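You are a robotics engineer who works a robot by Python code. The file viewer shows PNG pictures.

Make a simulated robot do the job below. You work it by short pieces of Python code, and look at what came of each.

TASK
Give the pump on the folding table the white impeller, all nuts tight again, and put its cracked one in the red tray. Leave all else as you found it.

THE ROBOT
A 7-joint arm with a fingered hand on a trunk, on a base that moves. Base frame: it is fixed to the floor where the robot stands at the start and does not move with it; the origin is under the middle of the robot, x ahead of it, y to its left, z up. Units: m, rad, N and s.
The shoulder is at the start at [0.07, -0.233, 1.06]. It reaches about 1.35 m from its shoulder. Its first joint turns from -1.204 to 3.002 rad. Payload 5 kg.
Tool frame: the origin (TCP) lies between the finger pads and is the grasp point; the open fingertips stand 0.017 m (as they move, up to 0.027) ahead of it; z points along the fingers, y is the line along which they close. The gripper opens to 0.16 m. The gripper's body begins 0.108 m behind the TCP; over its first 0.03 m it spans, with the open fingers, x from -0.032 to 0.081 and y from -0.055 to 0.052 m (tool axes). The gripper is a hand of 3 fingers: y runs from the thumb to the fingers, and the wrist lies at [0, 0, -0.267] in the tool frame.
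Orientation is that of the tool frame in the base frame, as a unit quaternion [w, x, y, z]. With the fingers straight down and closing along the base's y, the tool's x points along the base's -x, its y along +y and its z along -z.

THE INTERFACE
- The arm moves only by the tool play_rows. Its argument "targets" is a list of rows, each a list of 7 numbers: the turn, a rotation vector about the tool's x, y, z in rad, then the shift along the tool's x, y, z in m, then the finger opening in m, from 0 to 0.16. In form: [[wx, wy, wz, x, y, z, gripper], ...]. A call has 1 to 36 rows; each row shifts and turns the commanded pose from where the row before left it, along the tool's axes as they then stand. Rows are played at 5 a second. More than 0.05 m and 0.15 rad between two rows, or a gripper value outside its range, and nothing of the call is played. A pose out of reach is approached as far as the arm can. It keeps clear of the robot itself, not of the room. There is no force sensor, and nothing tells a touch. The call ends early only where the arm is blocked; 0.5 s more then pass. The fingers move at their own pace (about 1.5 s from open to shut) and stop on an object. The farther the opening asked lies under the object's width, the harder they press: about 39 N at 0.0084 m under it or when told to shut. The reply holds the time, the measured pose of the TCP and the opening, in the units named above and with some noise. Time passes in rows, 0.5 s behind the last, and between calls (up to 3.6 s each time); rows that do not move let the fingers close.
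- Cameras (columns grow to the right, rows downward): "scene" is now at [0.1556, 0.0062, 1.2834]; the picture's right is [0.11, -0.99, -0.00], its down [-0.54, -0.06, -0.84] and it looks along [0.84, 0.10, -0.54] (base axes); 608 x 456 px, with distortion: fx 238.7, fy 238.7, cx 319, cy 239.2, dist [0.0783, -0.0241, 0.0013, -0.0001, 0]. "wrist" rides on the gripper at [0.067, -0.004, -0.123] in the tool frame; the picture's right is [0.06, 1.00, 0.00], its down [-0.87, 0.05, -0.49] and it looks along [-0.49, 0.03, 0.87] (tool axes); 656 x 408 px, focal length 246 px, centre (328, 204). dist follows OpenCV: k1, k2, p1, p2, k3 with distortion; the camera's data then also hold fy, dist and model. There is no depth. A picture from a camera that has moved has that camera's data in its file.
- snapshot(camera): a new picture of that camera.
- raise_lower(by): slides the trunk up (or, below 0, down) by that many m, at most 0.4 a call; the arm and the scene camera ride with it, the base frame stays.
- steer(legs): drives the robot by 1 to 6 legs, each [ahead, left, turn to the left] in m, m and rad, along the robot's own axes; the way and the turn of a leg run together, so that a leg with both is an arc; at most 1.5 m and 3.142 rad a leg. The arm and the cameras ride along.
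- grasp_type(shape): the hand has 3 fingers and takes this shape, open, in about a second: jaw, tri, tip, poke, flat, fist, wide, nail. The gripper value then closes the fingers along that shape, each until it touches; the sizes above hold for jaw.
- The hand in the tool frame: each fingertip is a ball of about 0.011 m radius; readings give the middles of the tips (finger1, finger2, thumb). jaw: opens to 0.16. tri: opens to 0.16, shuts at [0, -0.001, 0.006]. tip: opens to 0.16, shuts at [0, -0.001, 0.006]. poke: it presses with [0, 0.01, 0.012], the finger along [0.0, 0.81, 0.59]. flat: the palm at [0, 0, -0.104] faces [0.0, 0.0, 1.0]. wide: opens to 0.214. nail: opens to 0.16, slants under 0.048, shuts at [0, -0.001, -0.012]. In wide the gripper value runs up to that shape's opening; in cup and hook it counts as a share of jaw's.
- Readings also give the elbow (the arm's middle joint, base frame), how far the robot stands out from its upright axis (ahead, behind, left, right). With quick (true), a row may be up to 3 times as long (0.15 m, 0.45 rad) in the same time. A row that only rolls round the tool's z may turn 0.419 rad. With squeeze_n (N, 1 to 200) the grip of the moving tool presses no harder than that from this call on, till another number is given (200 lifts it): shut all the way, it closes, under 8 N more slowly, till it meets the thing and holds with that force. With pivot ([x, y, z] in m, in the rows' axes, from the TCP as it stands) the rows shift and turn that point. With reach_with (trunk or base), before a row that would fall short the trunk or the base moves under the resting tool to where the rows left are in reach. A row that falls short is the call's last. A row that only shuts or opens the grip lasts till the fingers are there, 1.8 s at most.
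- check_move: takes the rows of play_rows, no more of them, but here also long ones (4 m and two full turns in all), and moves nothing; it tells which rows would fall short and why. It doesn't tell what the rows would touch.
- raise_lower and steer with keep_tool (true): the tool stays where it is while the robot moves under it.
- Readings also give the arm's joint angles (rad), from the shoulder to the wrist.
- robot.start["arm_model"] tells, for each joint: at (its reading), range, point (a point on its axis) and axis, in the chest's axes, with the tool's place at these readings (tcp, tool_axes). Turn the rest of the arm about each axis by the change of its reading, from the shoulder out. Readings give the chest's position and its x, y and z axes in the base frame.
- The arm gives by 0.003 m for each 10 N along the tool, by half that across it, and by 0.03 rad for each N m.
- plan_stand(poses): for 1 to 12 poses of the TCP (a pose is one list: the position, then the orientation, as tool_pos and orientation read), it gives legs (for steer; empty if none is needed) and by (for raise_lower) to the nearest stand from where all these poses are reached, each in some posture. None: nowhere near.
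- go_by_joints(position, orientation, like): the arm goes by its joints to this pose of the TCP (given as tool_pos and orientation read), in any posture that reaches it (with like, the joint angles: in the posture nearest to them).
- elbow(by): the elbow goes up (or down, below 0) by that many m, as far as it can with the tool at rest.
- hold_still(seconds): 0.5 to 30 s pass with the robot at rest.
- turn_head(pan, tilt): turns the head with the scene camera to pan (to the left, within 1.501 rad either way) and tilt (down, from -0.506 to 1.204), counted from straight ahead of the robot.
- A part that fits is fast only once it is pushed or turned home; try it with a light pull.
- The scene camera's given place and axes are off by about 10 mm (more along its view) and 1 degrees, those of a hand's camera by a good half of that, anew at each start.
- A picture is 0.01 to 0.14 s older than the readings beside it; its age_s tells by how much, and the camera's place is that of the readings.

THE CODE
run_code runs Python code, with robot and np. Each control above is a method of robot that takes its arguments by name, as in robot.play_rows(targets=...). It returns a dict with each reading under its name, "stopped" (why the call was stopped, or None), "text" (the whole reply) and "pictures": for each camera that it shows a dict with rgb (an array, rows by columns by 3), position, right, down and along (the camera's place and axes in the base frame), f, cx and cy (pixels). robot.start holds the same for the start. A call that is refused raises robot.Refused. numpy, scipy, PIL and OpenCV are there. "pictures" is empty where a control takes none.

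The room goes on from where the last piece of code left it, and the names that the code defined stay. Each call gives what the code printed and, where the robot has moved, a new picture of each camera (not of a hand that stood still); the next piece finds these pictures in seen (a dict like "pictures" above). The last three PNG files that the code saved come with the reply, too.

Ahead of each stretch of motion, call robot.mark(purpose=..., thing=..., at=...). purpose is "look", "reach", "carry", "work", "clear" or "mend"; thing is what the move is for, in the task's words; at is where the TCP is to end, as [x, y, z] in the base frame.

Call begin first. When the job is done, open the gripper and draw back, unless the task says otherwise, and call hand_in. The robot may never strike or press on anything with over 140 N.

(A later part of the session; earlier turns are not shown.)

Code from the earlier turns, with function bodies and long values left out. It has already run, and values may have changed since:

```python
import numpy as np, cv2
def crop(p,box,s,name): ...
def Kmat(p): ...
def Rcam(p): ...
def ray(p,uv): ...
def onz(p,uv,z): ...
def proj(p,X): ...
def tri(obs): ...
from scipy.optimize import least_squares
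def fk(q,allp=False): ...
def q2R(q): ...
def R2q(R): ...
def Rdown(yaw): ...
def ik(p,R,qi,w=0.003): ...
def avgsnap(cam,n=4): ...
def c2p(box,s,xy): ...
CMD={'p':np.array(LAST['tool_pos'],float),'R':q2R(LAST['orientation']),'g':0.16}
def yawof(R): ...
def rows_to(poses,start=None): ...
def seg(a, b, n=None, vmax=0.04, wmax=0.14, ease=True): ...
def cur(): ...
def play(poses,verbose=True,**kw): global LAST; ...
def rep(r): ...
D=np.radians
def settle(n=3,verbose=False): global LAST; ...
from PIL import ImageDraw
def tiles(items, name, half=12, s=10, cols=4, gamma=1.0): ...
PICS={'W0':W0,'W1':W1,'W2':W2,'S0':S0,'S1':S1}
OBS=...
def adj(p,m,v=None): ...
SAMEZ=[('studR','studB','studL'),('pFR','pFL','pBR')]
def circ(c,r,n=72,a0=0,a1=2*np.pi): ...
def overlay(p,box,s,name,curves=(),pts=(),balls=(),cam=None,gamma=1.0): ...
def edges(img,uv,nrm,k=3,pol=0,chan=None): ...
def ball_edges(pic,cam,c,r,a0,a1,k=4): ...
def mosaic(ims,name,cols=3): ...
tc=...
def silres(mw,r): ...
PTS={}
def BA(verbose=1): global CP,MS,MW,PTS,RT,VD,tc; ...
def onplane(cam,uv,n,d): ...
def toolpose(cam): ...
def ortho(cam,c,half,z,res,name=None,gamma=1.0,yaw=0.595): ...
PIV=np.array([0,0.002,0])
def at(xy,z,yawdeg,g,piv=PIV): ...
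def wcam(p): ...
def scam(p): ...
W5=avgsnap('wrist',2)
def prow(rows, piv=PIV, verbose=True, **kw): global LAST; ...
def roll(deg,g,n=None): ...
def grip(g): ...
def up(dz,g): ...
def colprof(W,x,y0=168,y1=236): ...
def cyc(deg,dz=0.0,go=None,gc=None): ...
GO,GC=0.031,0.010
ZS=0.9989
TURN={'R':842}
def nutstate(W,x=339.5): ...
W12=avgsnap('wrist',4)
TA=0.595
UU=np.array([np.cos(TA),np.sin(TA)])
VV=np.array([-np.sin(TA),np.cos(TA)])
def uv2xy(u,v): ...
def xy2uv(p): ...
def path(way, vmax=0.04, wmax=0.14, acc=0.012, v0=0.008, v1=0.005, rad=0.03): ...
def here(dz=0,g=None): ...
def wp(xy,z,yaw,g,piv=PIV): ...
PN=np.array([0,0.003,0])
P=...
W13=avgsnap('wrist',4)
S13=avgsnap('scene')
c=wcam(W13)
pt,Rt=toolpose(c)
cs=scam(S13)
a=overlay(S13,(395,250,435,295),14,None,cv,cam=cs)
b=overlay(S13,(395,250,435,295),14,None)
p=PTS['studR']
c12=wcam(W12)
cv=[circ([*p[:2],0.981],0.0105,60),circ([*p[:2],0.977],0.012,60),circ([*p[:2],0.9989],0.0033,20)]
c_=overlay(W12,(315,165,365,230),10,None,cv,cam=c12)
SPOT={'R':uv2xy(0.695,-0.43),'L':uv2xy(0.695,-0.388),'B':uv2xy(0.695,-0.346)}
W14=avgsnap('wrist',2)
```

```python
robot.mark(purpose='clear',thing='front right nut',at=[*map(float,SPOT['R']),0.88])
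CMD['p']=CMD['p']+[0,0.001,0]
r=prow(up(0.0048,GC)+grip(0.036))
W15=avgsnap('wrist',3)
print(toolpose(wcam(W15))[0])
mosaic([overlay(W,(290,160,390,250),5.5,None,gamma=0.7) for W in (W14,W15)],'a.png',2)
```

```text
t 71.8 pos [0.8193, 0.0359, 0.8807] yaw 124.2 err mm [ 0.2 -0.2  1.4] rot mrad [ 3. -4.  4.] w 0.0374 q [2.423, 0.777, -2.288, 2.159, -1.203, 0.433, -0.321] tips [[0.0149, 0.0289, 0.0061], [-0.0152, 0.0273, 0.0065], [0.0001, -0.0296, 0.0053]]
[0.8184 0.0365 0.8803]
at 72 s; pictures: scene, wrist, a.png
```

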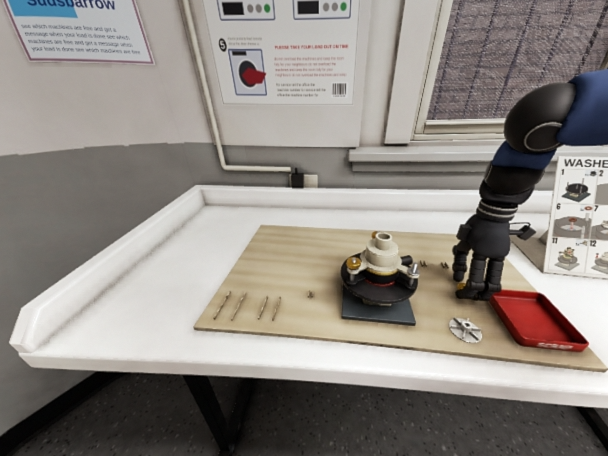

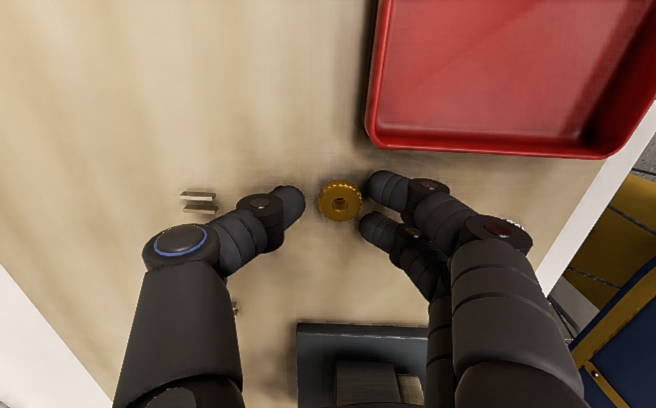

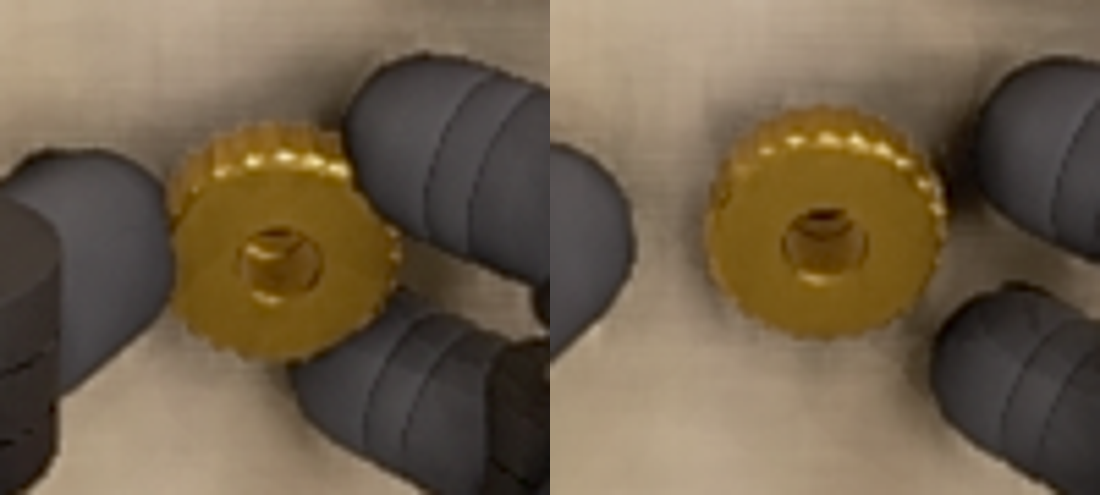

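```python
c=wcam(W15);NUTXY={'R':onz(c,c2p((290,160),5.5,(826-550,245)),0.873)[:2]};print(xy2uv(NUTXY['R']))
STUD={k:PTS['stud'+k][:2].copy() for k in 'RBL'}
robot.mark(purpose='reach',thing='front left nut',at=[*map(float,STUD['L']),0.996])
P=path([here(),here(0.20),wp(STUD['L'],1.08,118,0.038,PN),wp(STUD['L'],0.996,118,0.038,PN)],v0=0.012,acc=0.012,v1=0.006,rad=0.05)
print(len(P),[np.r_[xy2uv(p[0]),p[0][2]].round(3).tolist() for p in P])
r=play(P)
W16=avgsnap('wrist',3);c=wcam(W16);print(toolpose(c)[0])
cv=[circ([*STUD['L'],0.993],0.0135),circ([*STUD['L'],ZS],0.0033,24),circ([*STUD['R'],ZS],0.0033,24),circ([*STUD['R'],0.980],0.0105,44)]
overlay(W16,(250,60,450,260),5,'a.png',cv,cam=c,gamma=0.7)
```

```text
[ 0.6942 -0.4286]
17 [[0.699, -0.429, 0.89], [0.699, -0.429, 0.913], [0.699, -0.429, 0.946], [0.699, -0.429, 0.983], [0.699, -0.429, 1.021], [0.697, -0.424, 1.057], [0.688, -0.396, 1.078], [0.676, -0.361, 1.079], [0.664, -0.326, 1.08], [0.652, -0.291, 1.08], [0.64, -0.255, 1.08], [0.628, -0.22, 1.08], [0.617, -0.186, 1.075], [0.61, -0.166, 1.046], [0.61, -0.165, 1.018], [0.61, -0.165, 1.002], [0.61, -0.165, 0.996]]
t 75.5 pos [0.5969, 0.2068, 0.9952] yaw 118.0 err mm [-0.8  1.8 -0.8] rot mrad [-4. -2. -0.] w 0.0387 q [2.449, 0.414, -1.909, 2.18, -1.133, 0.672, 0.314] tips [[0.0149, 0.0289, 0.0061], [-0.015, 0.0294, 0.0065], [0.0007, -0.031, 0.0053]]
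[0.5982 0.2064 0.9931]
at 76 s; pictures: scene, wrist, a.png
```

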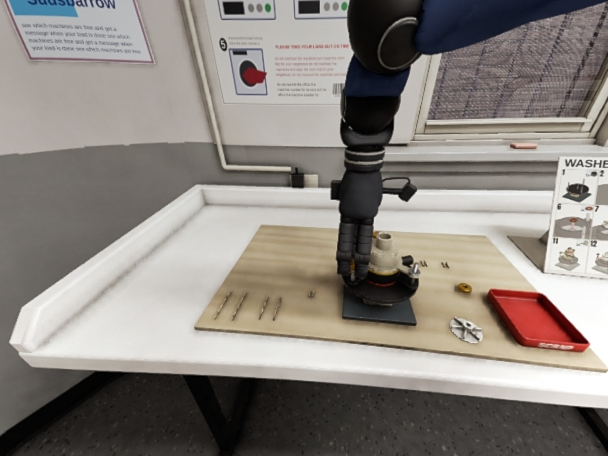

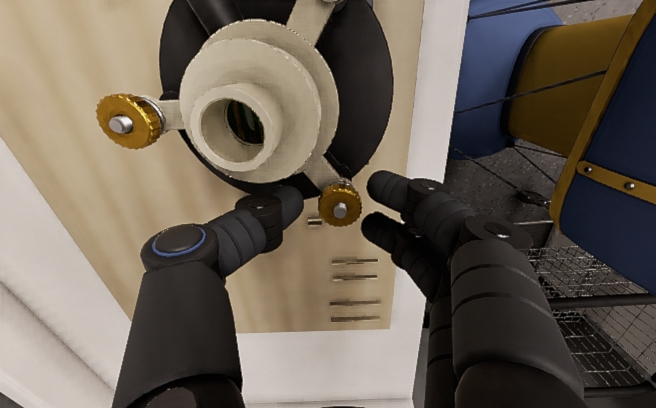

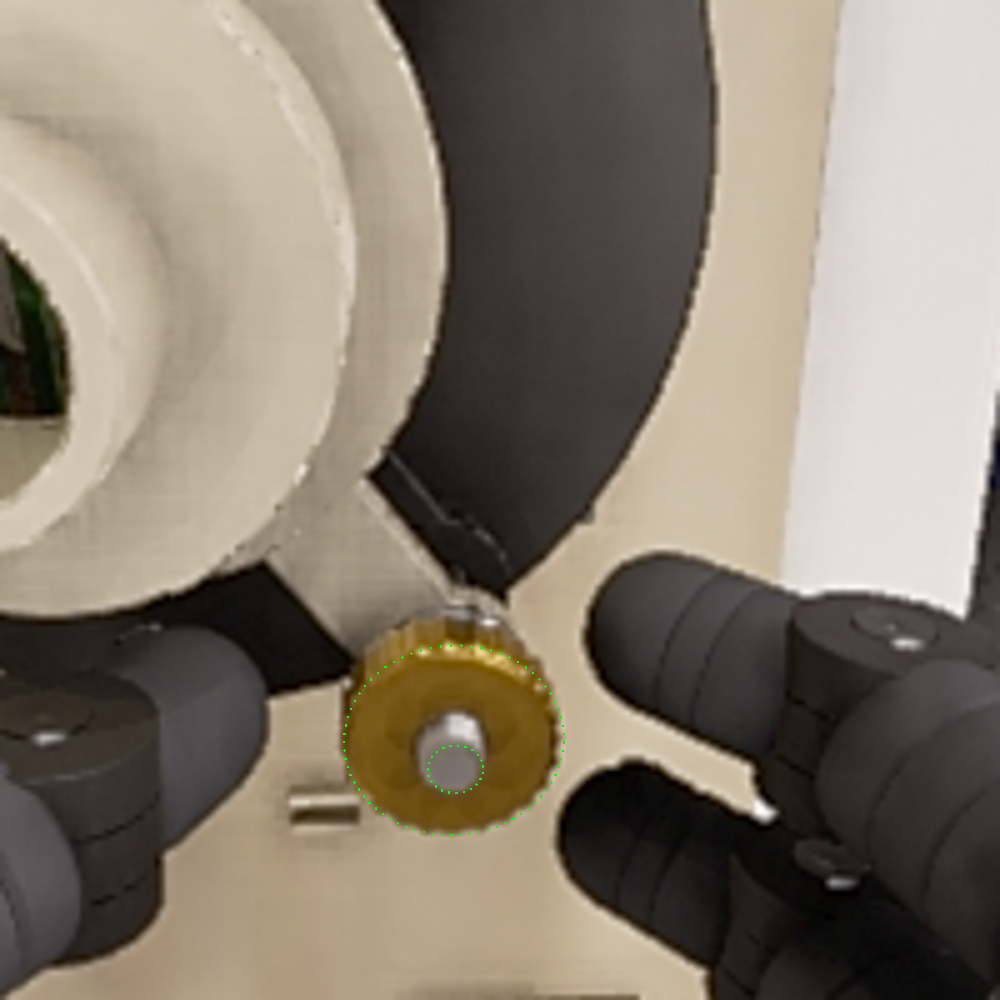

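```python
print(onplane(tc,(340.0,212.9),[0,0,1],0.9948-ZS))
robot.mark(purpose='work',thing='front left nut',at=[*map(float,STUD['L']),0.999])
def slowroll(deg,g):
    f=np.array([3,6,9,12,14,14,10.]);return [[0,0,-D(deg)*x/f.sum(),0,0,0,g] for x in f]
r=prow(grip(GC)+slowroll(68,GC),piv=PN,squeeze_n=30)
W17=avgsnap('wrist',2);nutstate(W17)
TURN['L']=68
for k in range(4):
    rows=[]
    for j in range(3): rows+=cyc(70,0.0002)+up(0.0001,GC)
    if k==3: rows=rows[:-1]+up(0.003,GC)
    r=prow(rows,piv=PN,squeeze_n=20);TURN['L']+=210
    W18=avgsnap('wrist',2);nutstate(W18)
    if r['stopped'] or r['gripper_width']<0.014: break
mosaic([overlay(W,(310,165,370,235),9,None,gamma=0.7) for W in (W17,W18)],'a.png',2)
```

```text
[ 0.0005  0.0038 -0.0041]
t 78.0 pos [0.5944, 0.2064, 0.9954] yaw -174.0 err mm [-0.4 -0.1 -0.6] rot mrad [-4. -6. -1.] w 0.0208 q [2.505, 0.393, -1.974, 2.187, -1.054, 0.682, -0.852] tips [[0.0158, 0.018, 0.0046], [-0.0147, 0.0192, 0.005], [0.0002, -0.0184, 0.0033]]
[(169.3, 9, 7), (176.4, -9, -7), (182.6, 22, 18), (184.8, -7, -17), (190.4, 29, 13), (203.5, -17, 0), (205.8, 14, 21), (211.5, 12, 15), (214.5, 9, 9), (219.4, -4, -31), (227.6, 62, 89)]
t 90.0 pos [0.5937, 0.2083, 0.9963] yaw -173.9 err mm [-1.1  1.8 -0.6] rot mrad [-4. -4.  1.] w 0.0201 q [2.503, 0.393, -1.974, 2.185, -1.056, 0.684, -0.857] tips [[0.0149, 0.0185, 0.0055], [-0.0151, 0.0196, 0.0063], [-0.0003, -0.0189, 0.0042]]
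[(178.6, -9, -6), (181.8, 25, 21), (183.6, -16, -23), (189.6, 25, 8), (191.2, 15, 6), (192.6, -9, -9), (203.4, -23, -3), (204.9, 10, 22), (209.6, 23, 25), (217.7, 7, -21), (227.4, 66, 90)]
t 101.7 pos [0.594, 0.2075, 0.9965] yaw -173.9 err mm [-0.8  1.  -1.3] rot mrad [-4. -2.  1.] w 0.0204 q [2.498, 0.394, -1.967, 2.183, -1.065, 0.688, -0.859] tips [[0.0149, 0.0185, 0.0055], [-0.0151, 0.0196, 0.0063], [-0.0003, -0.0189, 0.0042]]
[(168.5, 11, 9), (180.4, 32, 29), (182.4, -13, -18), (189.5, 31, 13), (192.5, -9, -6), (203.4, -18, 1), (204.7, 7, 19), (209.3, 29, 31), (217.3, 4, -24), (227.0, 56, 82)]
t 113.3 pos [0.5928, 0.2075, 0.9983] yaw -173.8 err mm [-2.   1.  -0.4] rot mrad [-2.  2.  3.] w 0.0179 q [2.506, 0.394, -1.976, 2.185, -1.051, 0.689, -0.857] tips [[0.0146, 0.0188, 0.0062], [-0.0144, 0.0185, 0.0055], [-0.0003, -0.0189, 0.0042]]
[(168.0, 21, 16), (173.2, -18, -13), (178.5, 23, 21), (181.3, -13, -17), (182.6, 16, 6), (188.3, 29, 12), (190.6, -12, -11), (201.5, -21, -1), (203.1, 2, 15), (207.3, 27, 29), (214.5, -4, -29), (215.6, 24, -6), (225.5, 73, 101)]
t 125.0 pos [0.5951, 0.2067, 0.9993] yaw -173.8 err mm [ 0.3  0.2 -3.2] rot mrad [  1. -10.   3.] w 0.0163 q [2.503, 0.398, -1.963, 2.185, -1.068, 0.686, -0.857] tips [[0.0146, 0.0188, 0.0062], [-0.0148, 0.0188, 0.0065], [0.0003, -0.0196, 0.0055]]
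[(164.7, 9, 7), (166.9, 12, 8), (172.6, -21, -16), (179.3, 31, 28), (181.2, -23, -24), (183.1, 18, 8), (188.8, 26, 9), (202.5, -29, -7), (203.6, -3, 14), (207.3, 34, 36), (214.6, -10, -32), (216.5, 27, 2), (226.4, 78, 103)]
at 125 s; pictures: scene, wrist, a.png
```

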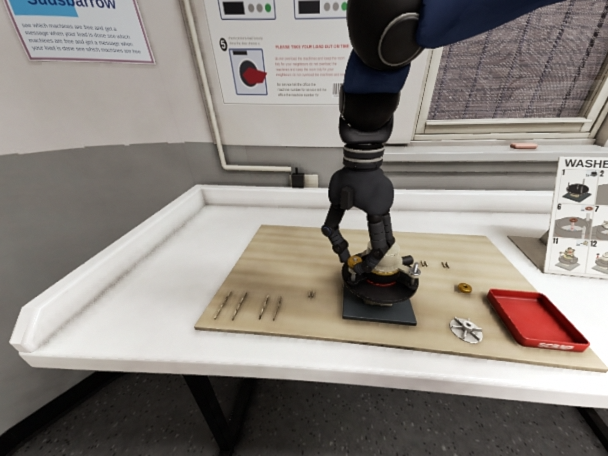

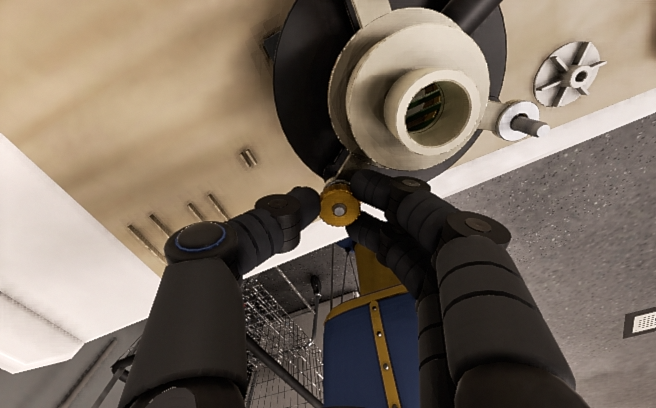

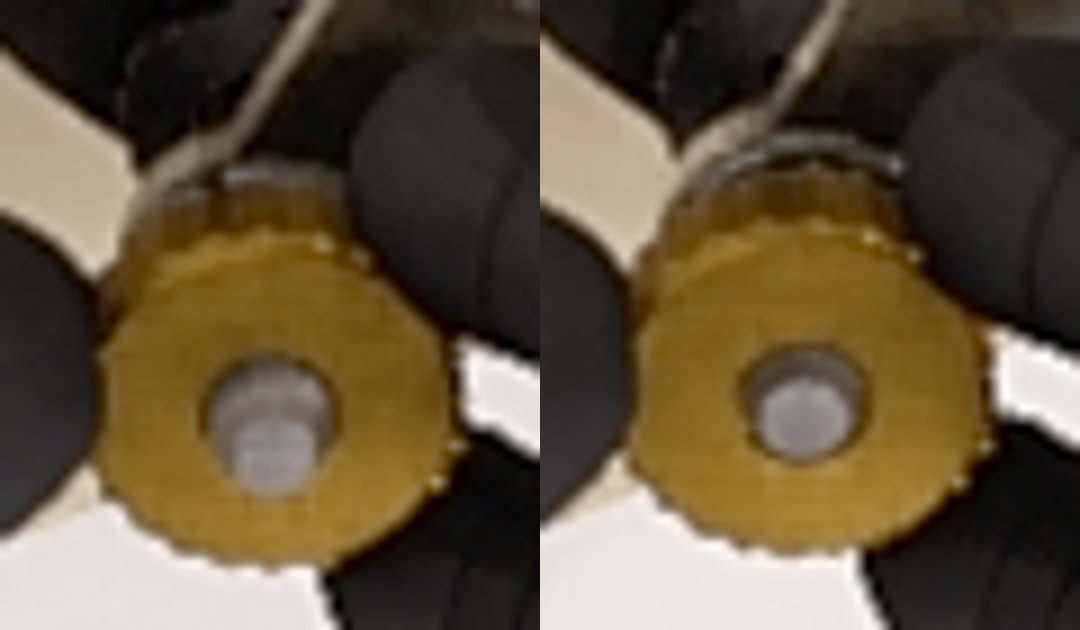

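```python
rows=up(-0.0028,GC)+cyc(70,0.0)+up(0.004,GC)
r=prow(rows,piv=PN,squeeze_n=20);TURN['L']+=70
W19=avgsnap('wrist',2);nutstate(W19)
mosaic([overlay(W,(310,165,370,235),9,None,gamma=0.7) for W in (W18,W19)],'a.png',2)
crop(W19,(485,85,565,155),10,'b.png')
```

```text
t 129.3 pos [0.5955, 0.2066, 1.0035] yaw -174.3 err mm [ 0.7  0.1 -0.2] rot mrad [ 0. -2. -5.] w 0.0171 q [2.51, 0.398, -1.969, 2.18, -1.065, 0.696, -0.859] tips [[0.0146, 0.0178, 0.0064], [-0.0147, 0.0177, 0.0057], [-0.0001, -0.0207, 0.0045]]
[(168.7, -10, -9), (177.4, 13, 12), (189.4, 28, 11), (202.8, -31, -7), (204.6, 20, 36), (206.3, 14, 16), (212.5, -35, -42), (216.2, 45, 23), (226.5, 68, 97)]
at 129 s; pictures: scene, wrist, a.png, b.png
```

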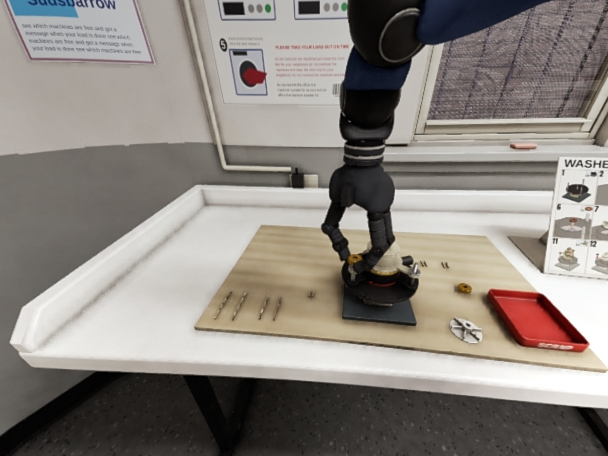

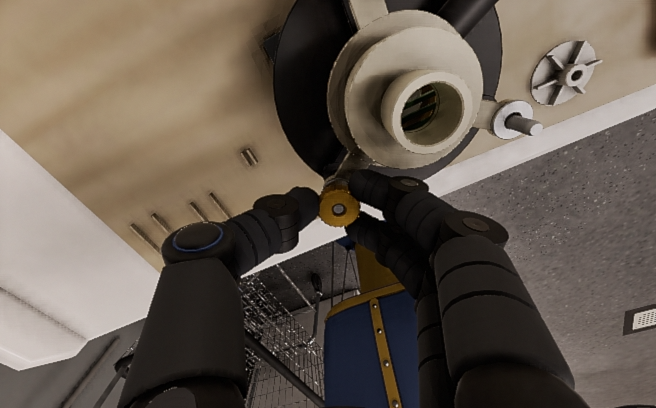

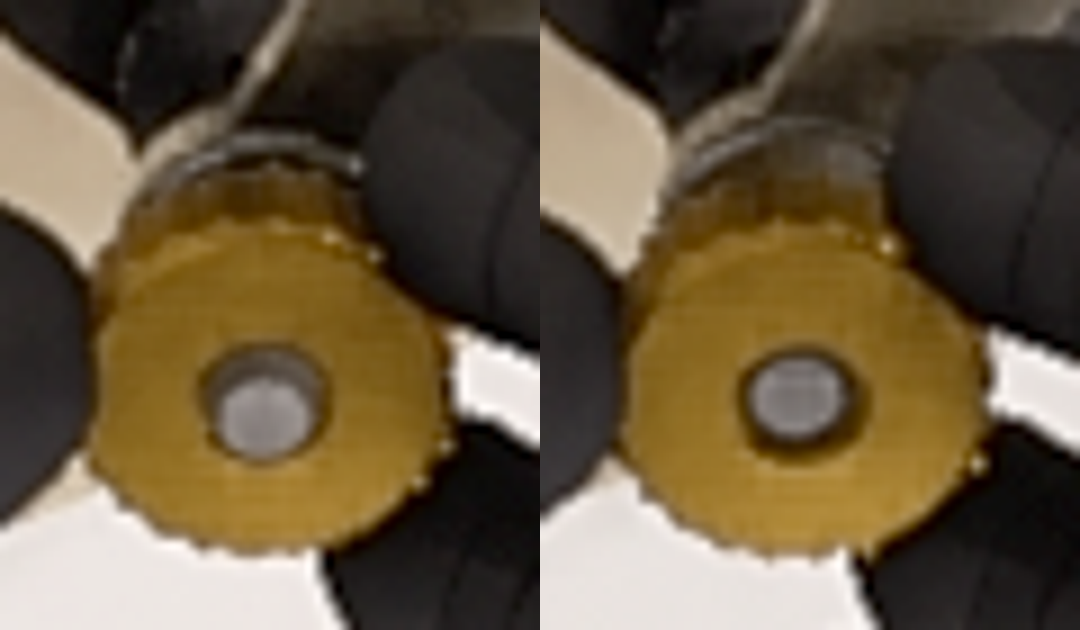

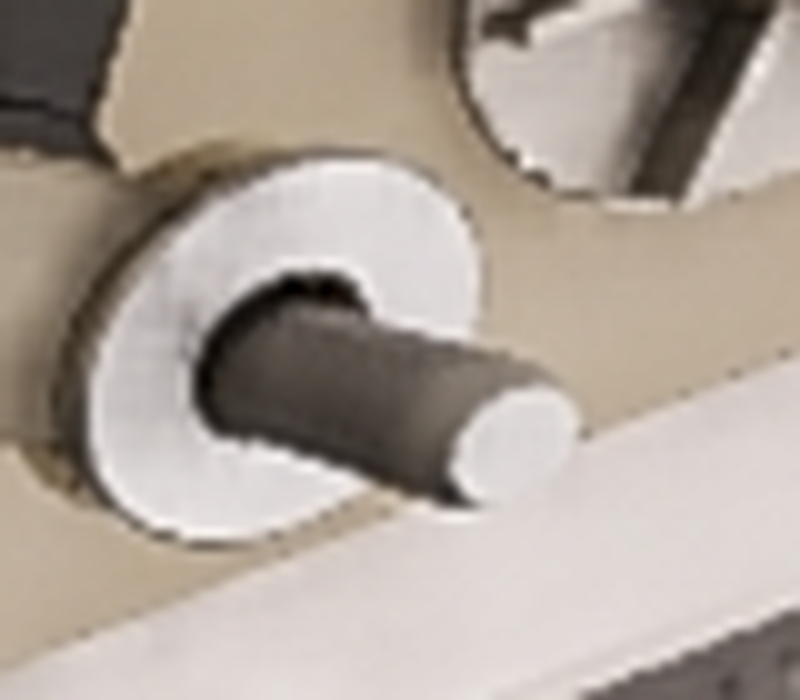

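```python
ZB=0.8595
ims=[]
cams={'W1':CP['W1'],'W5':CP['W5'],'W12':wcam(W12),'W15':wcam(W15)}
for n,c in cams.items():
    im=ortho(c,uv2xy(0.785,-0.37),0.08,ZB+0.004,0.0003);d=ImageDraw.Draw(im)
    for k in range(-8,9,2):
        x=266+k*0.01/0.0003;d.line([x,0,x,8],fill=(0,0,255));d.line([0,x,8,x],fill=(0,0,255))
    ims.append(im)
mosaic(ims,'a.png',2)
```

```text
at 129 s; pictures: a.png
```

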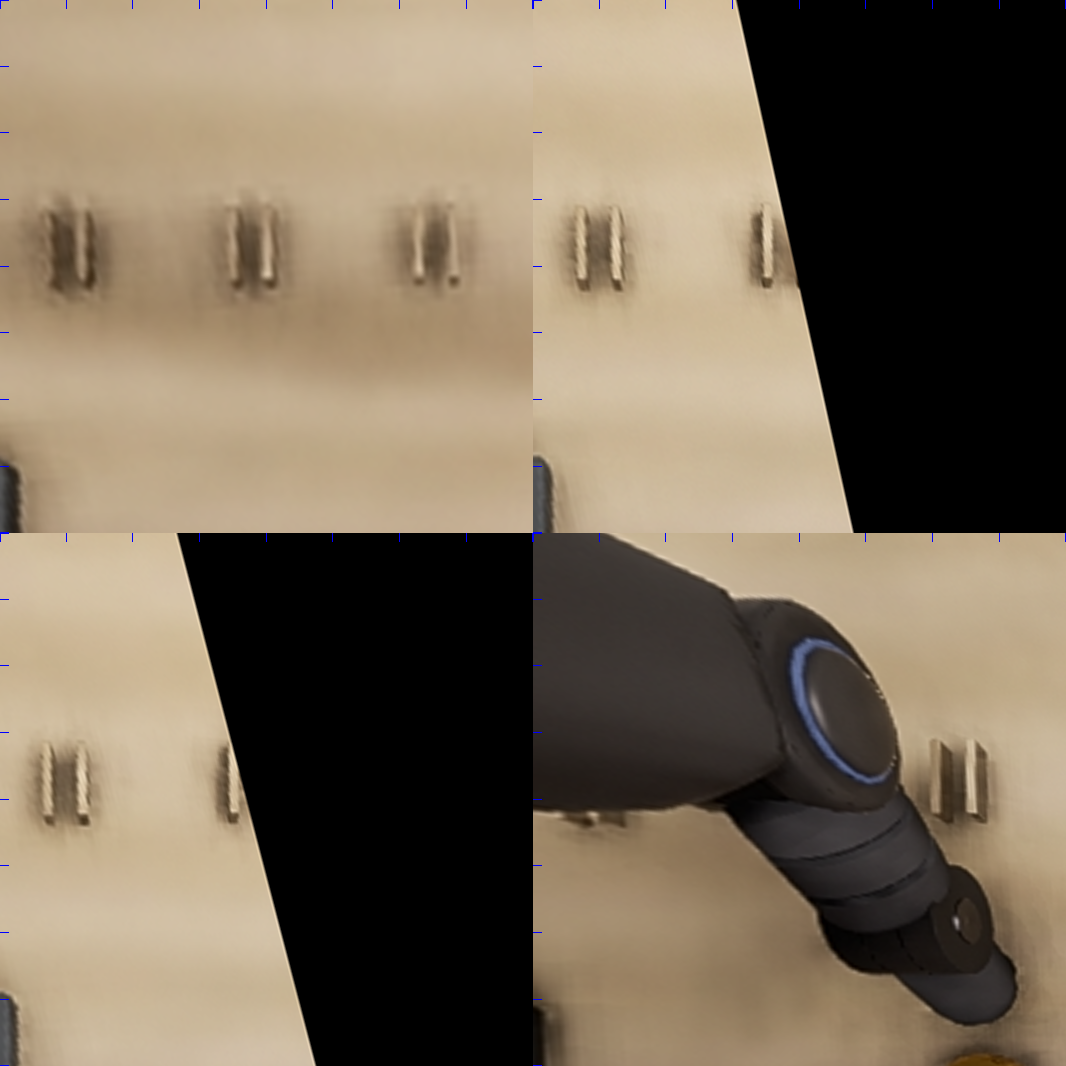

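```python
def o2w(c,half,z,res,xy,yaw=TA):
    n=int(2*half/res);U=np.array([np.cos(yaw),np.sin(yaw)]);V=np.array([-np.sin(yaw),np.cos(yaw)])
    return np.r_[np.array(c[:2])-(xy[1]-(n-1)/2)*res*U-(xy[0]-(n-1)/2)*res*V,z]
def ob(n,xy): return (cams[n],proj(cams[n],o2w(uv2xy(0.785,-0.37),0.08,ZB+0.004,0.0003,xy))[0])
X,e=tri([ob('W1',(436,243)),ob('W15',(419.5,244))]);print(xy2uv(X),X[2],e)
X,e=tri([ob('W1',(68,245)),ob('W5',(65,243)),ob('W12',(64,248))]);print(xy2uv(X),X[2],e)
for z in (0.866,0.868,0.870):
  print(z,[xy2uv(onz(*ob(n,xy),z)).round(4) for n,xy in [('W1',(436,243)),('W1',(252,243)),('W1',(68,245)),('W5',(65,243)),('W15',(419.5,244))]])
mosaic([overlay(W15,(170,180,230,225),12,None),overlay(W5,(130,0,190,95),7,None)],'a.png',2)
```

```text
[ 0.7865 -0.4219] 0.87319448725535 [array([ 0.1, -0.3]), array([-0.9,  0. ])]
[ 0.793  -0.3091] 0.8602588570272316 [array([0.1, 0.1]), array([1. , 0.3]), array([-0.8, -0.4])]
0.866 [array([ 0.7906, -0.4212]), array([ 0.7906, -0.3665]), array([ 0.79  , -0.3117]), array([ 0.7904, -0.3101]), array([ 0.7901, -0.4176])]
0.868 [array([ 0.7896, -0.4214]), array([ 0.7896, -0.367 ]), array([ 0.789 , -0.3125]), array([ 0.7891, -0.3105]), array([ 0.789 , -0.4188])]
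0.87 [array([ 0.7886, -0.4216]), array([ 0.7886, -0.3675]), array([ 0.788 , -0.3134]), array([ 0.7879, -0.3108]), array([ 0.7878, -0.42  ])]
at 129 s; pictures: a.png
```

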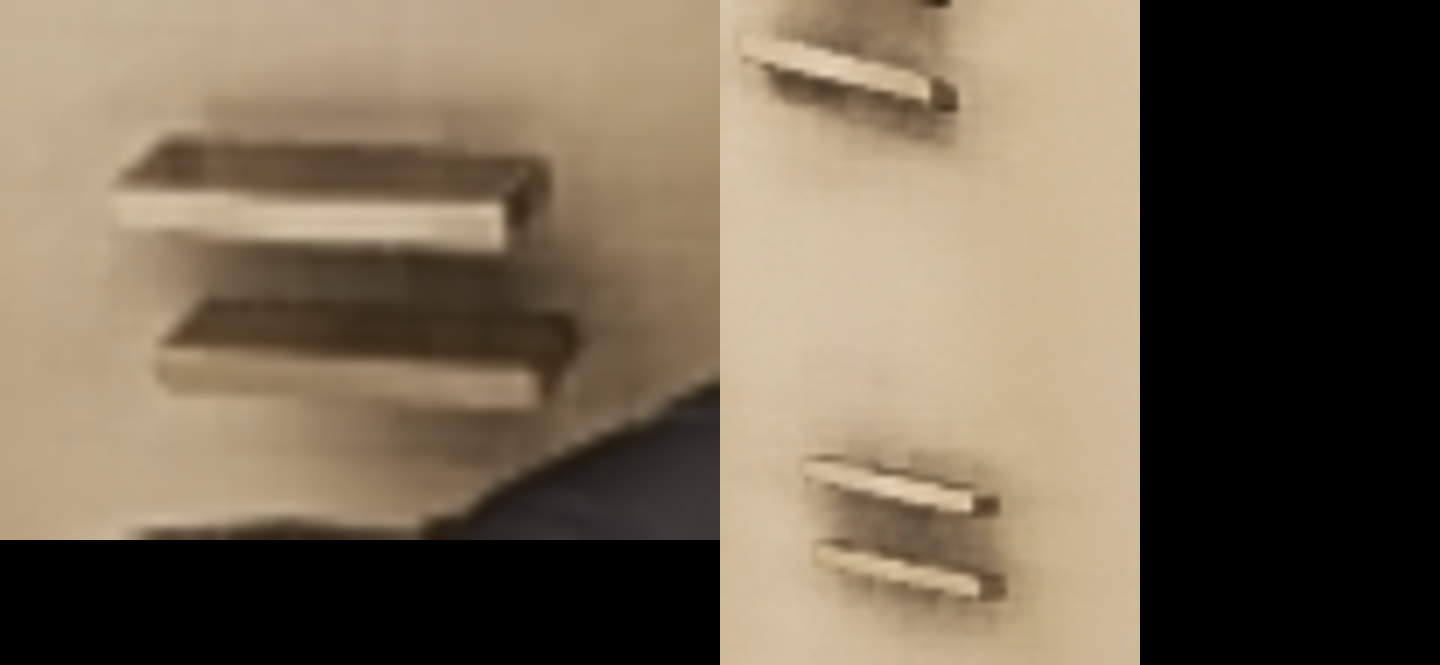

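```python
PICS.update(W15=W15,W16=W16,W19=W19)
def c2(box,s,xy): return c2p(box,s,xy)
OBS[('rib1a','W15')]=c2((170,180),12,(503,228));OBS[('rib1b','W15')]=c2((170,180),12,(540,388));OBS[('rib1c','W15')]=c2((170,180),12,(113,208))
c=CP['W1'];
for n in('rib1a','rib1b','rib1c'):
    PTS[n]=onz(wcam(W15),OBS[(n,'W15')],0.867);OBS[(n,'W1')]=proj(c,PTS[n])[0];OBS[(n,'W3')]=proj(CP['W3'],PTS[n])[0];OBS[(n,'W2')]=proj(CP['W2'],PTS[n])[0]
new=[(n,v) for v in('W1','W2','W3') for n in('rib1a','rib1b','rib1c')]
for v,ns in {'W15':['pBR'],'W16':['studB','studL','bBL','bFL','top'],'W19':['studR','imp','top']}.items():
    for n in ns: OBS[(n,v)]=proj(wcam(PICS[v]),PTS[n])[0];new.append((n,v))
tiles([(PICS[v],OBS[(n,v)],n+' '+v) for n,v in new],'a.png',half=10,s=11,cols=5)
```

```text
at 129 s; pictures: a.png
```

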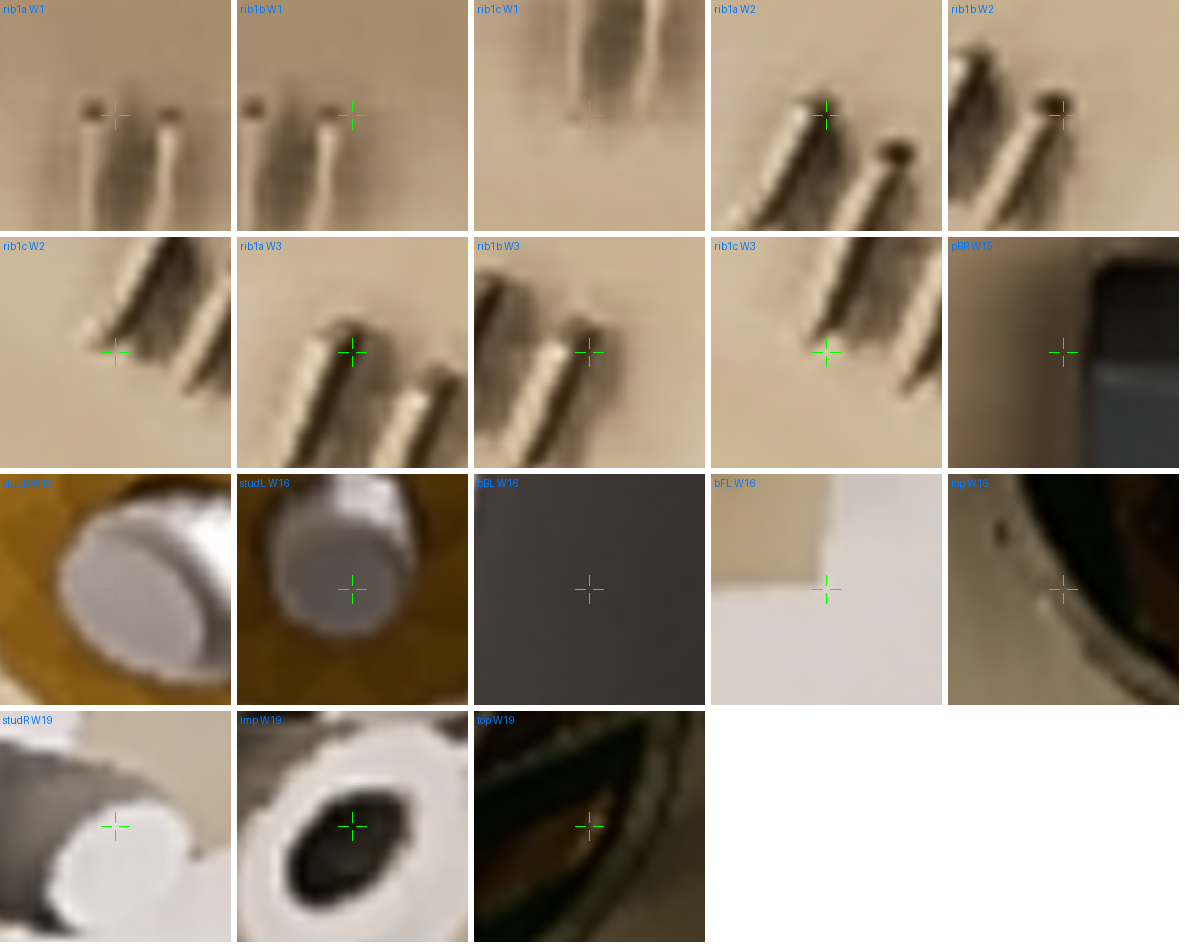

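```python
for k,d in {('rib1a','W1'):(-2.1,.8),('rib1b','W1'):(-2.2,.9),('rib1a','W2'):(-1.6,-1),('rib1b','W2'):(-1.6,0),('rib1a','W3'):(-2.2,-1.3),('rib1b','W3'):(-2.4,-1),('pBR','W15'):(2.4,1.7),('studB','W16'):(1.3,1.3),('studL','W16'):(-.8,-.7),('bFL','W16'):(-.6,-.6),('studR','W19'):(.4,3.6),('imp','W19'):(-.3,2.1)}.items(): OBS[k]=OBS[k]+d
for k in [k for k in OBS if k[0]=='rib1c']+[('bBL','W16')]: del OBS[k]
del PTS['rib1c']
def fitcirc(cam,c,z,r,k=3,pol=0,chan=None,fitr=True,arcs=((0,360),),n=48,thr=6,iters=3,show=None,s=6):
    c=np.array(c[:2],float)
    for it in range(iters):
        t=np.concatenate([np.radians(np.linspace(a,b,max(3,int(n*abs(b-a)/360)),endpoint=False)) for a,b in arcs])
        E=np.c_[np.cos(t),np.sin(t),0*t];C=np.r_[c,z]
        uv=proj(cam,C+r*E);tg=proj(cam,C+r*E+1e-4*np.c_[-np.sin(t),np.cos(t),0*t])-uv;nr=np.c_[tg[:,1],-tg[:,0]];nr/=np.linalg.norm(nr,axis=1)[:,None]
        nr*=np.sign(np.sum(nr*(proj(cam,C+(r+1e-4)*E)-uv),1))[:,None]
        e,st=edges(cam['rgb'],uv,nr,k if it==0 else max(1.5,k/2),pol,chan);e=e[st>thr]
        Q=np.array([onz(cam,u,z)[:2] for u in e])
        f=lambda x:np.linalg.norm(Q-x[:2],axis=1)-(x[2] if fitr else r)
        sol=least_squares(f,np.r_[c,r],loss='cauchy',f_scale=0.0003);c=sol.x[:2];r=sol.x[2] if fitr else r
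    res=f(sol.x)
    if show is not None:
        uv=proj(cam,circ([*c,z],r));box=(int(uv[:,0].min()-12),int(uv[:,1].min()-12),int(uv[:,0].max()+12),int(uv[:,1].max()+12))
        s=min(12,520/max(box[2]-box[0],box[3]-box[1]))
        i=overlay(cam,box,s,None,[circ([*c,z],r)],gamma=0.7);d=ImageDraw.Draw(i)
        for xx in (e-box[:2]+0.5)*s-0.5: d.ellipse([xx[0]-1.5,xx[1]-1.5,xx[0]+1.5,xx[1]+1.5],fill=(255,0,0))
        show.append(i)
    return c,r,len(e),float(np.median(np.abs(res)))
sh=[]
for v in('W16','W19','W3','W2'):
    c=wcam(PICS[v]);o=fitcirc(c,PTS['top'],PTS['top'][2],0.0118,k=6,pol=1,show=sh);print(o);OBS[('top',v)]=proj(c,np.r_[o[0],PTS['top'][2]])[0]
mosaic(sh,'a.png',2)
SAMEZ.append(('rib1a','rib1b'))
BA(2)
```

```text
(array([0.6606, 0.1796]), np.float64(0.0118285848542171), 48, 8.443798585877887e-05)
(array([0.6598, 0.1786]), np.float64(0.012397854198942165), 48, 0.00026444643459741166)
(array([0.6608, 0.1801]), np.float64(0.01188868361777221), 48, 0.00015675848045278683)
(array([0.6606, 0.1794]), np.float64(0.011943977602766184), 48, 0.00011959519790570843)
S0 {'studR': (-0.5, -0.3), 'studL': (-0.2, -0.5), 'top': (-0.0, 0.3), 'imp': (-0.0, 0.3), 'pFR': (0.5, -0.3), 'pFL': (0.3, 0.1), 'bBR': (0.1, 0.2), 'bBL': (-0.1, 0.2), 'bFR': (0.2, 0.0), 'bFL': (-0.1, 0.0)}
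S1 {'studR': (-0.3, 0.0), 'studL': (0.1, 0.2), 'top': (0.2, 0.1), 'imp': (-0.3, -0.0), 'pFR': (0.1, 0.2), 'pFL': (0.1, -0.2), 'bBR': (-0.3, -0.2), 'bBL': (0.1, -0.1), 'bFR': (0.1, 0.1), 'bFL': (0.1, -0.1)}
W0 {'imp': (-0.0, 0.4), 'pFR': (0.0, -0.2), 'pBR': (-0.1, -0.3), 'bFR': (0.3, 0.2)}
W1 {'studR': (0.0, -0.0), 'studB': (0.2, 0.3), 'imp': (0.0, -0.1), 'pFR': (-0.2, 0.0), 'pBR': (-0.2, -0.2), 'bBR': (-0.0, 0.3), 'bBL': (-0.2, 0.0), 'rib1a': (0.2, -0.3), 'rib1b': (0.3, -0.2)}
W15 {'rib1a': (0.3, -0.2), 'rib1b': (-0.1, -0.1), 'pBR': (-0.3, 0.2)}
W16 {'studB': (0.1, -0.2), 'studL': (0.2, 0.1), 'bFL': (0.1, 0.0), 'top': (-0.2, 0.1)}
W19 {'studR': (-0.0, -0.4), 'imp': (0.1, 0.0), 'top': (-0.0, 0.3)}
W2 {'studR': (0.1, -0.2), 'studB': (-0.2, 0.2), 'top': (-0.0, -0.3), 'imp': (0.1, 0.2), 'pFR': (-0.0, 0.5), 'pFL': (0.2, 0.1), 'bBR': (0.1, -0.3), 'bBL': (0.4, -0.2), 'bFL': (0.1, -0.0), 'rib1a': (-0.3, 0.4), 'rib1b': (-0.3, -0.4)}
W3 {'studR': (0.0, -0.2), 'studB': (0.2, -0.0), 'top': (-0.2, 0.1), 'imp': (0.1, -0.3), 'pFR': (0.1, -0.1), 'bBL': (0.2, -0.1), 'bFL': (-0.3, 0.3), 'rib1a': (-0.1, 0.4), 'rib1b': (0.1, 0.3)}
W5 {'studR': (0.1, 0.2), 'studL': (-0.2, -0.2), 'imp': (-0.1, -0.1), 'pFR': (0.1, 0.1), 'pBR': (0.1, 0.0), 'bBL': (-0.3, -0.0), 'bFL': (0.4, -0.1)}
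sil 0.0004032782694121615 [0.0101 0.0115]
MW [-0.0021 -0.0058 -0.012  -0.0025 -0.008  -0.0032] [0.0004 0.0004 0.0008 0.0014 0.0016 0.0021]
MS [ 0.0002 -0.0011 -0.0005  0.0039 -0.0019 -0.0032] [0.0017 0.0016 0.0018 0.0025 0.0031 0.0021]
S0 [-0.3  0.   0.7 -0.8  0.1  0.3]; S1 [ 0.3  0.2 -0.7  0.7  0.3 -0.3]; W0 [ 0.2  0.4 -0.3 -1.3  0.1  1.2]; W1 [-1.5  0.3  0.3 -0.9  0.7 -0. ]; W15 [ 1.2 -0.6 -0.2  0.1  0.3 -1.9]; W16 [-0.  -0.4  1.  -0.4  1.2  0.3]; W19 [ 0.4  0.3 -0.2  0.1 -0.9  1.5]; W2 [ 0.4  0.   0.2  1.2  0.8 -0.3]; W3 [-0.   0.5 -0.5  0.1 -1.4  0.5]; W5 [-0.7 -0.6 -0.2 -0.1 -0.6 -0.4]; 
bBL [0.7062 0.6729 0.8604] [1.5 2.6 1.3]
bBR [1.1405 0.0497 0.8603] [2.1 1.4 1.3]
bFL [0.346  0.4222 0.8603] [1.5 1.5 1.3]
bFR [ 0.7806 -0.2001  0.8603] [1.3 0.9 1.3]
imp [ 0.7004 -0.0005  0.8802] [0.6 0.5 1.1]
pBR [0.7642 0.1608 0.8746] [0.7 0.8 1.2]
pFL [0.5573 0.1976 0.8746] [0.8 0.8 1.2]
pFR [0.6423 0.0758 0.8746] [0.5 0.5 1.1]
rib1a [0.884  0.0843 0.8677] [0.9 0.9 1.3]
rib1b [0.8781 0.0929 0.8677] [0.9 0.9 1.3]
studB [0.7183 0.219  0.9996] [0.6 0.8 1. ]
studL [0.5952 0.2029 0.9996] [0.7 0.7 1. ]
studR [0.6604 0.1091 0.9997] [0.5 0.5 0.9]
top [0.6607 0.1791 1.0304] [0.5 0.6 0.9]
at 129 s; pictures: a.png
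```

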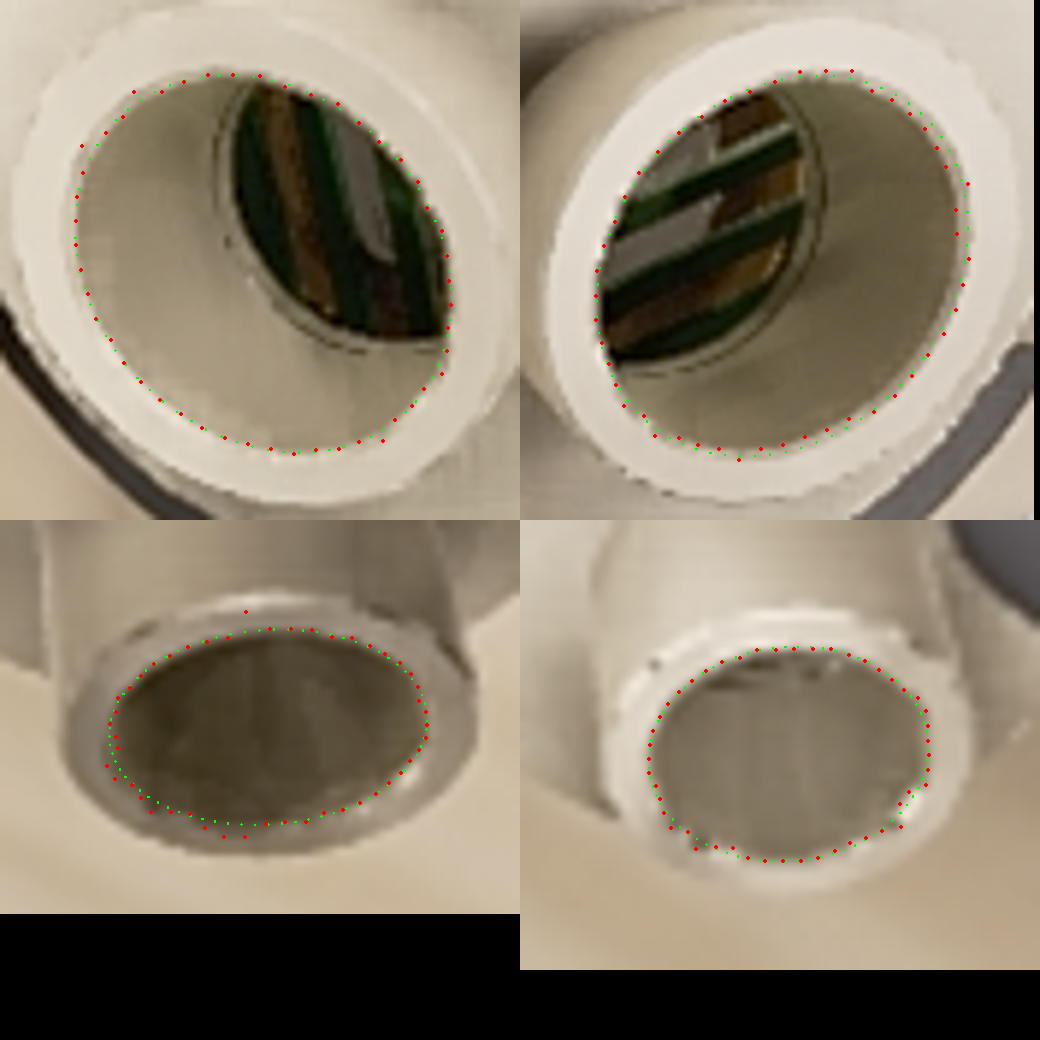

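```python
ZB=0.8604;ZR=0.8677;ZS=0.9996
STUD={k:PTS['stud'+k][:2].copy() for k in 'RBL'}
REST={1:uv2xy(0.790,-0.4206),2:uv2xy(0.790,-0.3657),3:uv2xy(0.790,-0.311)}
robot.mark(purpose='carry',thing='front left nut',at=[*map(float,REST[2]),0.884])
P=path([here(),here(0.075),wp(REST[2],1.075,124,GC,PN),wp(REST[2],0.897,124,GC,PN)],v0=0.005,acc=0.009,v1=0.007,rad=0.04)
print(len(P),[np.r_[xy2uv(p[0]),p[0][2]].round(3).tolist() for p in P])
r=play(P)
W20=avgsnap('wrist',3);c=wcam(W20);print(toolpose(c)[0])
def ribs(xy,z=None,L=0.0115,w=0.005):
    z=z or ZR;t=np.linspace(-L,L,14)[:,None]
    return [np.c_[xy+s*w*VV+t*UU,np.full(14,z)] for s in(-1,1)]
overlay(W20,(270,100,410,290),6,'a.png',ribs(REST[1])+ribs(REST[2])+ribs(REST[3]),cam=c,gamma=0.8)
```

```text
18 [[0.608, -0.162, 1.009], [0.608, -0.162, 1.022], [0.608, -0.162, 1.044], [0.615, -0.169, 1.072], [0.637, -0.194, 1.078], [0.66, -0.22, 1.078], [0.683, -0.245, 1.077], [0.706, -0.27, 1.077], [0.729, -0.295, 1.076], [0.752, -0.321, 1.076], [0.775, -0.346, 1.075], [0.792, -0.364, 1.052], [0.793, -0.366, 1.014], [0.793, -0.366, 0.976], [0.793, -0.366, 0.943], [0.793, -0.366, 0.919], [0.793, -0.366, 0.904], [0.793, -0.366, 0.897]]
t 133.3 pos [0.8611, 0.1417, 0.8978] yaw 124.0 err mm [-0.6  0.1  0.8] rot mrad [-1. -6.  1.] w 0.0171 q [2.332, 0.599, -2.239, 1.932, -1.183, 0.492, -0.349] tips [[0.0146, 0.0178, 0.0064], [-0.0147, 0.0177, 0.0057], [-0.0001, -0.0207, 0.0045]]
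[0.8613 0.142  0.8956]
at 133 s; pictures: scene, wrist, a.png
```

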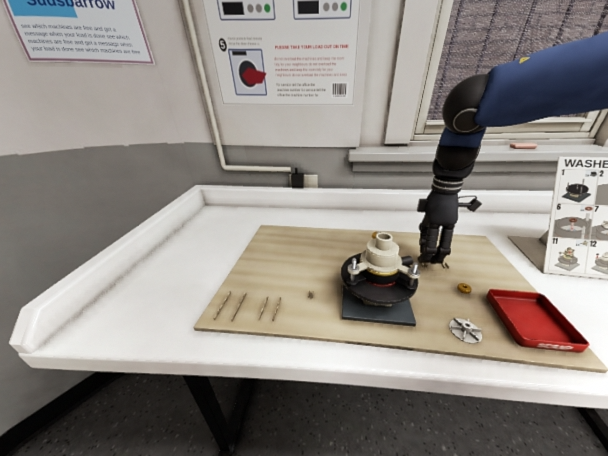

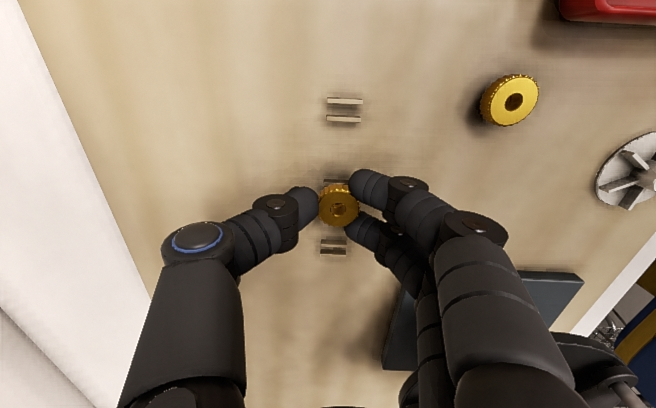

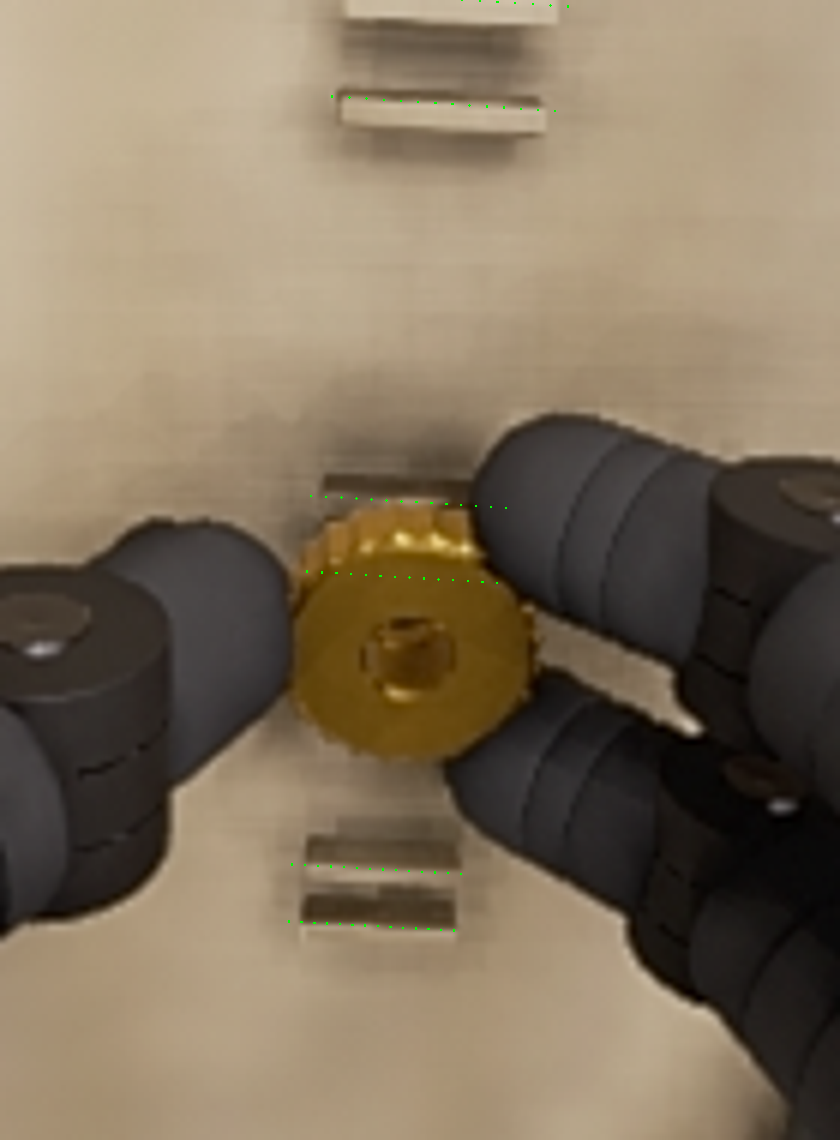

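```python
nt=onplane(tc,c2p((270,100),6,(408,657)),[0,0,1],0.0025);print(nt)
for k in REST: REST[k]=REST[k]+0.0008*VV
pv=np.array([nt[0],nt[1],0])
r=play([at(REST[2]+0.0005*VV,z,124,GC,pv) for z in (0.890,0.885,0.8825)])
W21=avgsnap('wrist',2);print(toolpose(wcam(W21))[0])
mosaic([overlay(W,(290,160,390,250),5.5,None,gamma=0.7) for W in (W20,W21)],'a.png',2)
```

```text
[-0.0008  0.0028  0.0025]
t 134.4 pos [0.8625, 0.1409, 0.884] yaw 124.0 err mm [ 1.3 -1.   1.5] rot mrad [-1. -6.  1.] w 0.0171 q [2.32, 0.597, -2.251, 1.934, -1.168, 0.476, -0.342] tips [[0.0146, 0.0178, 0.0064], [-0.0147, 0.0177, 0.0057], [-0.0001, -0.0207, 0.0045]]
[0.8627 0.143  0.8833]
at 134 s; pictures: scene, wrist, a.png
```

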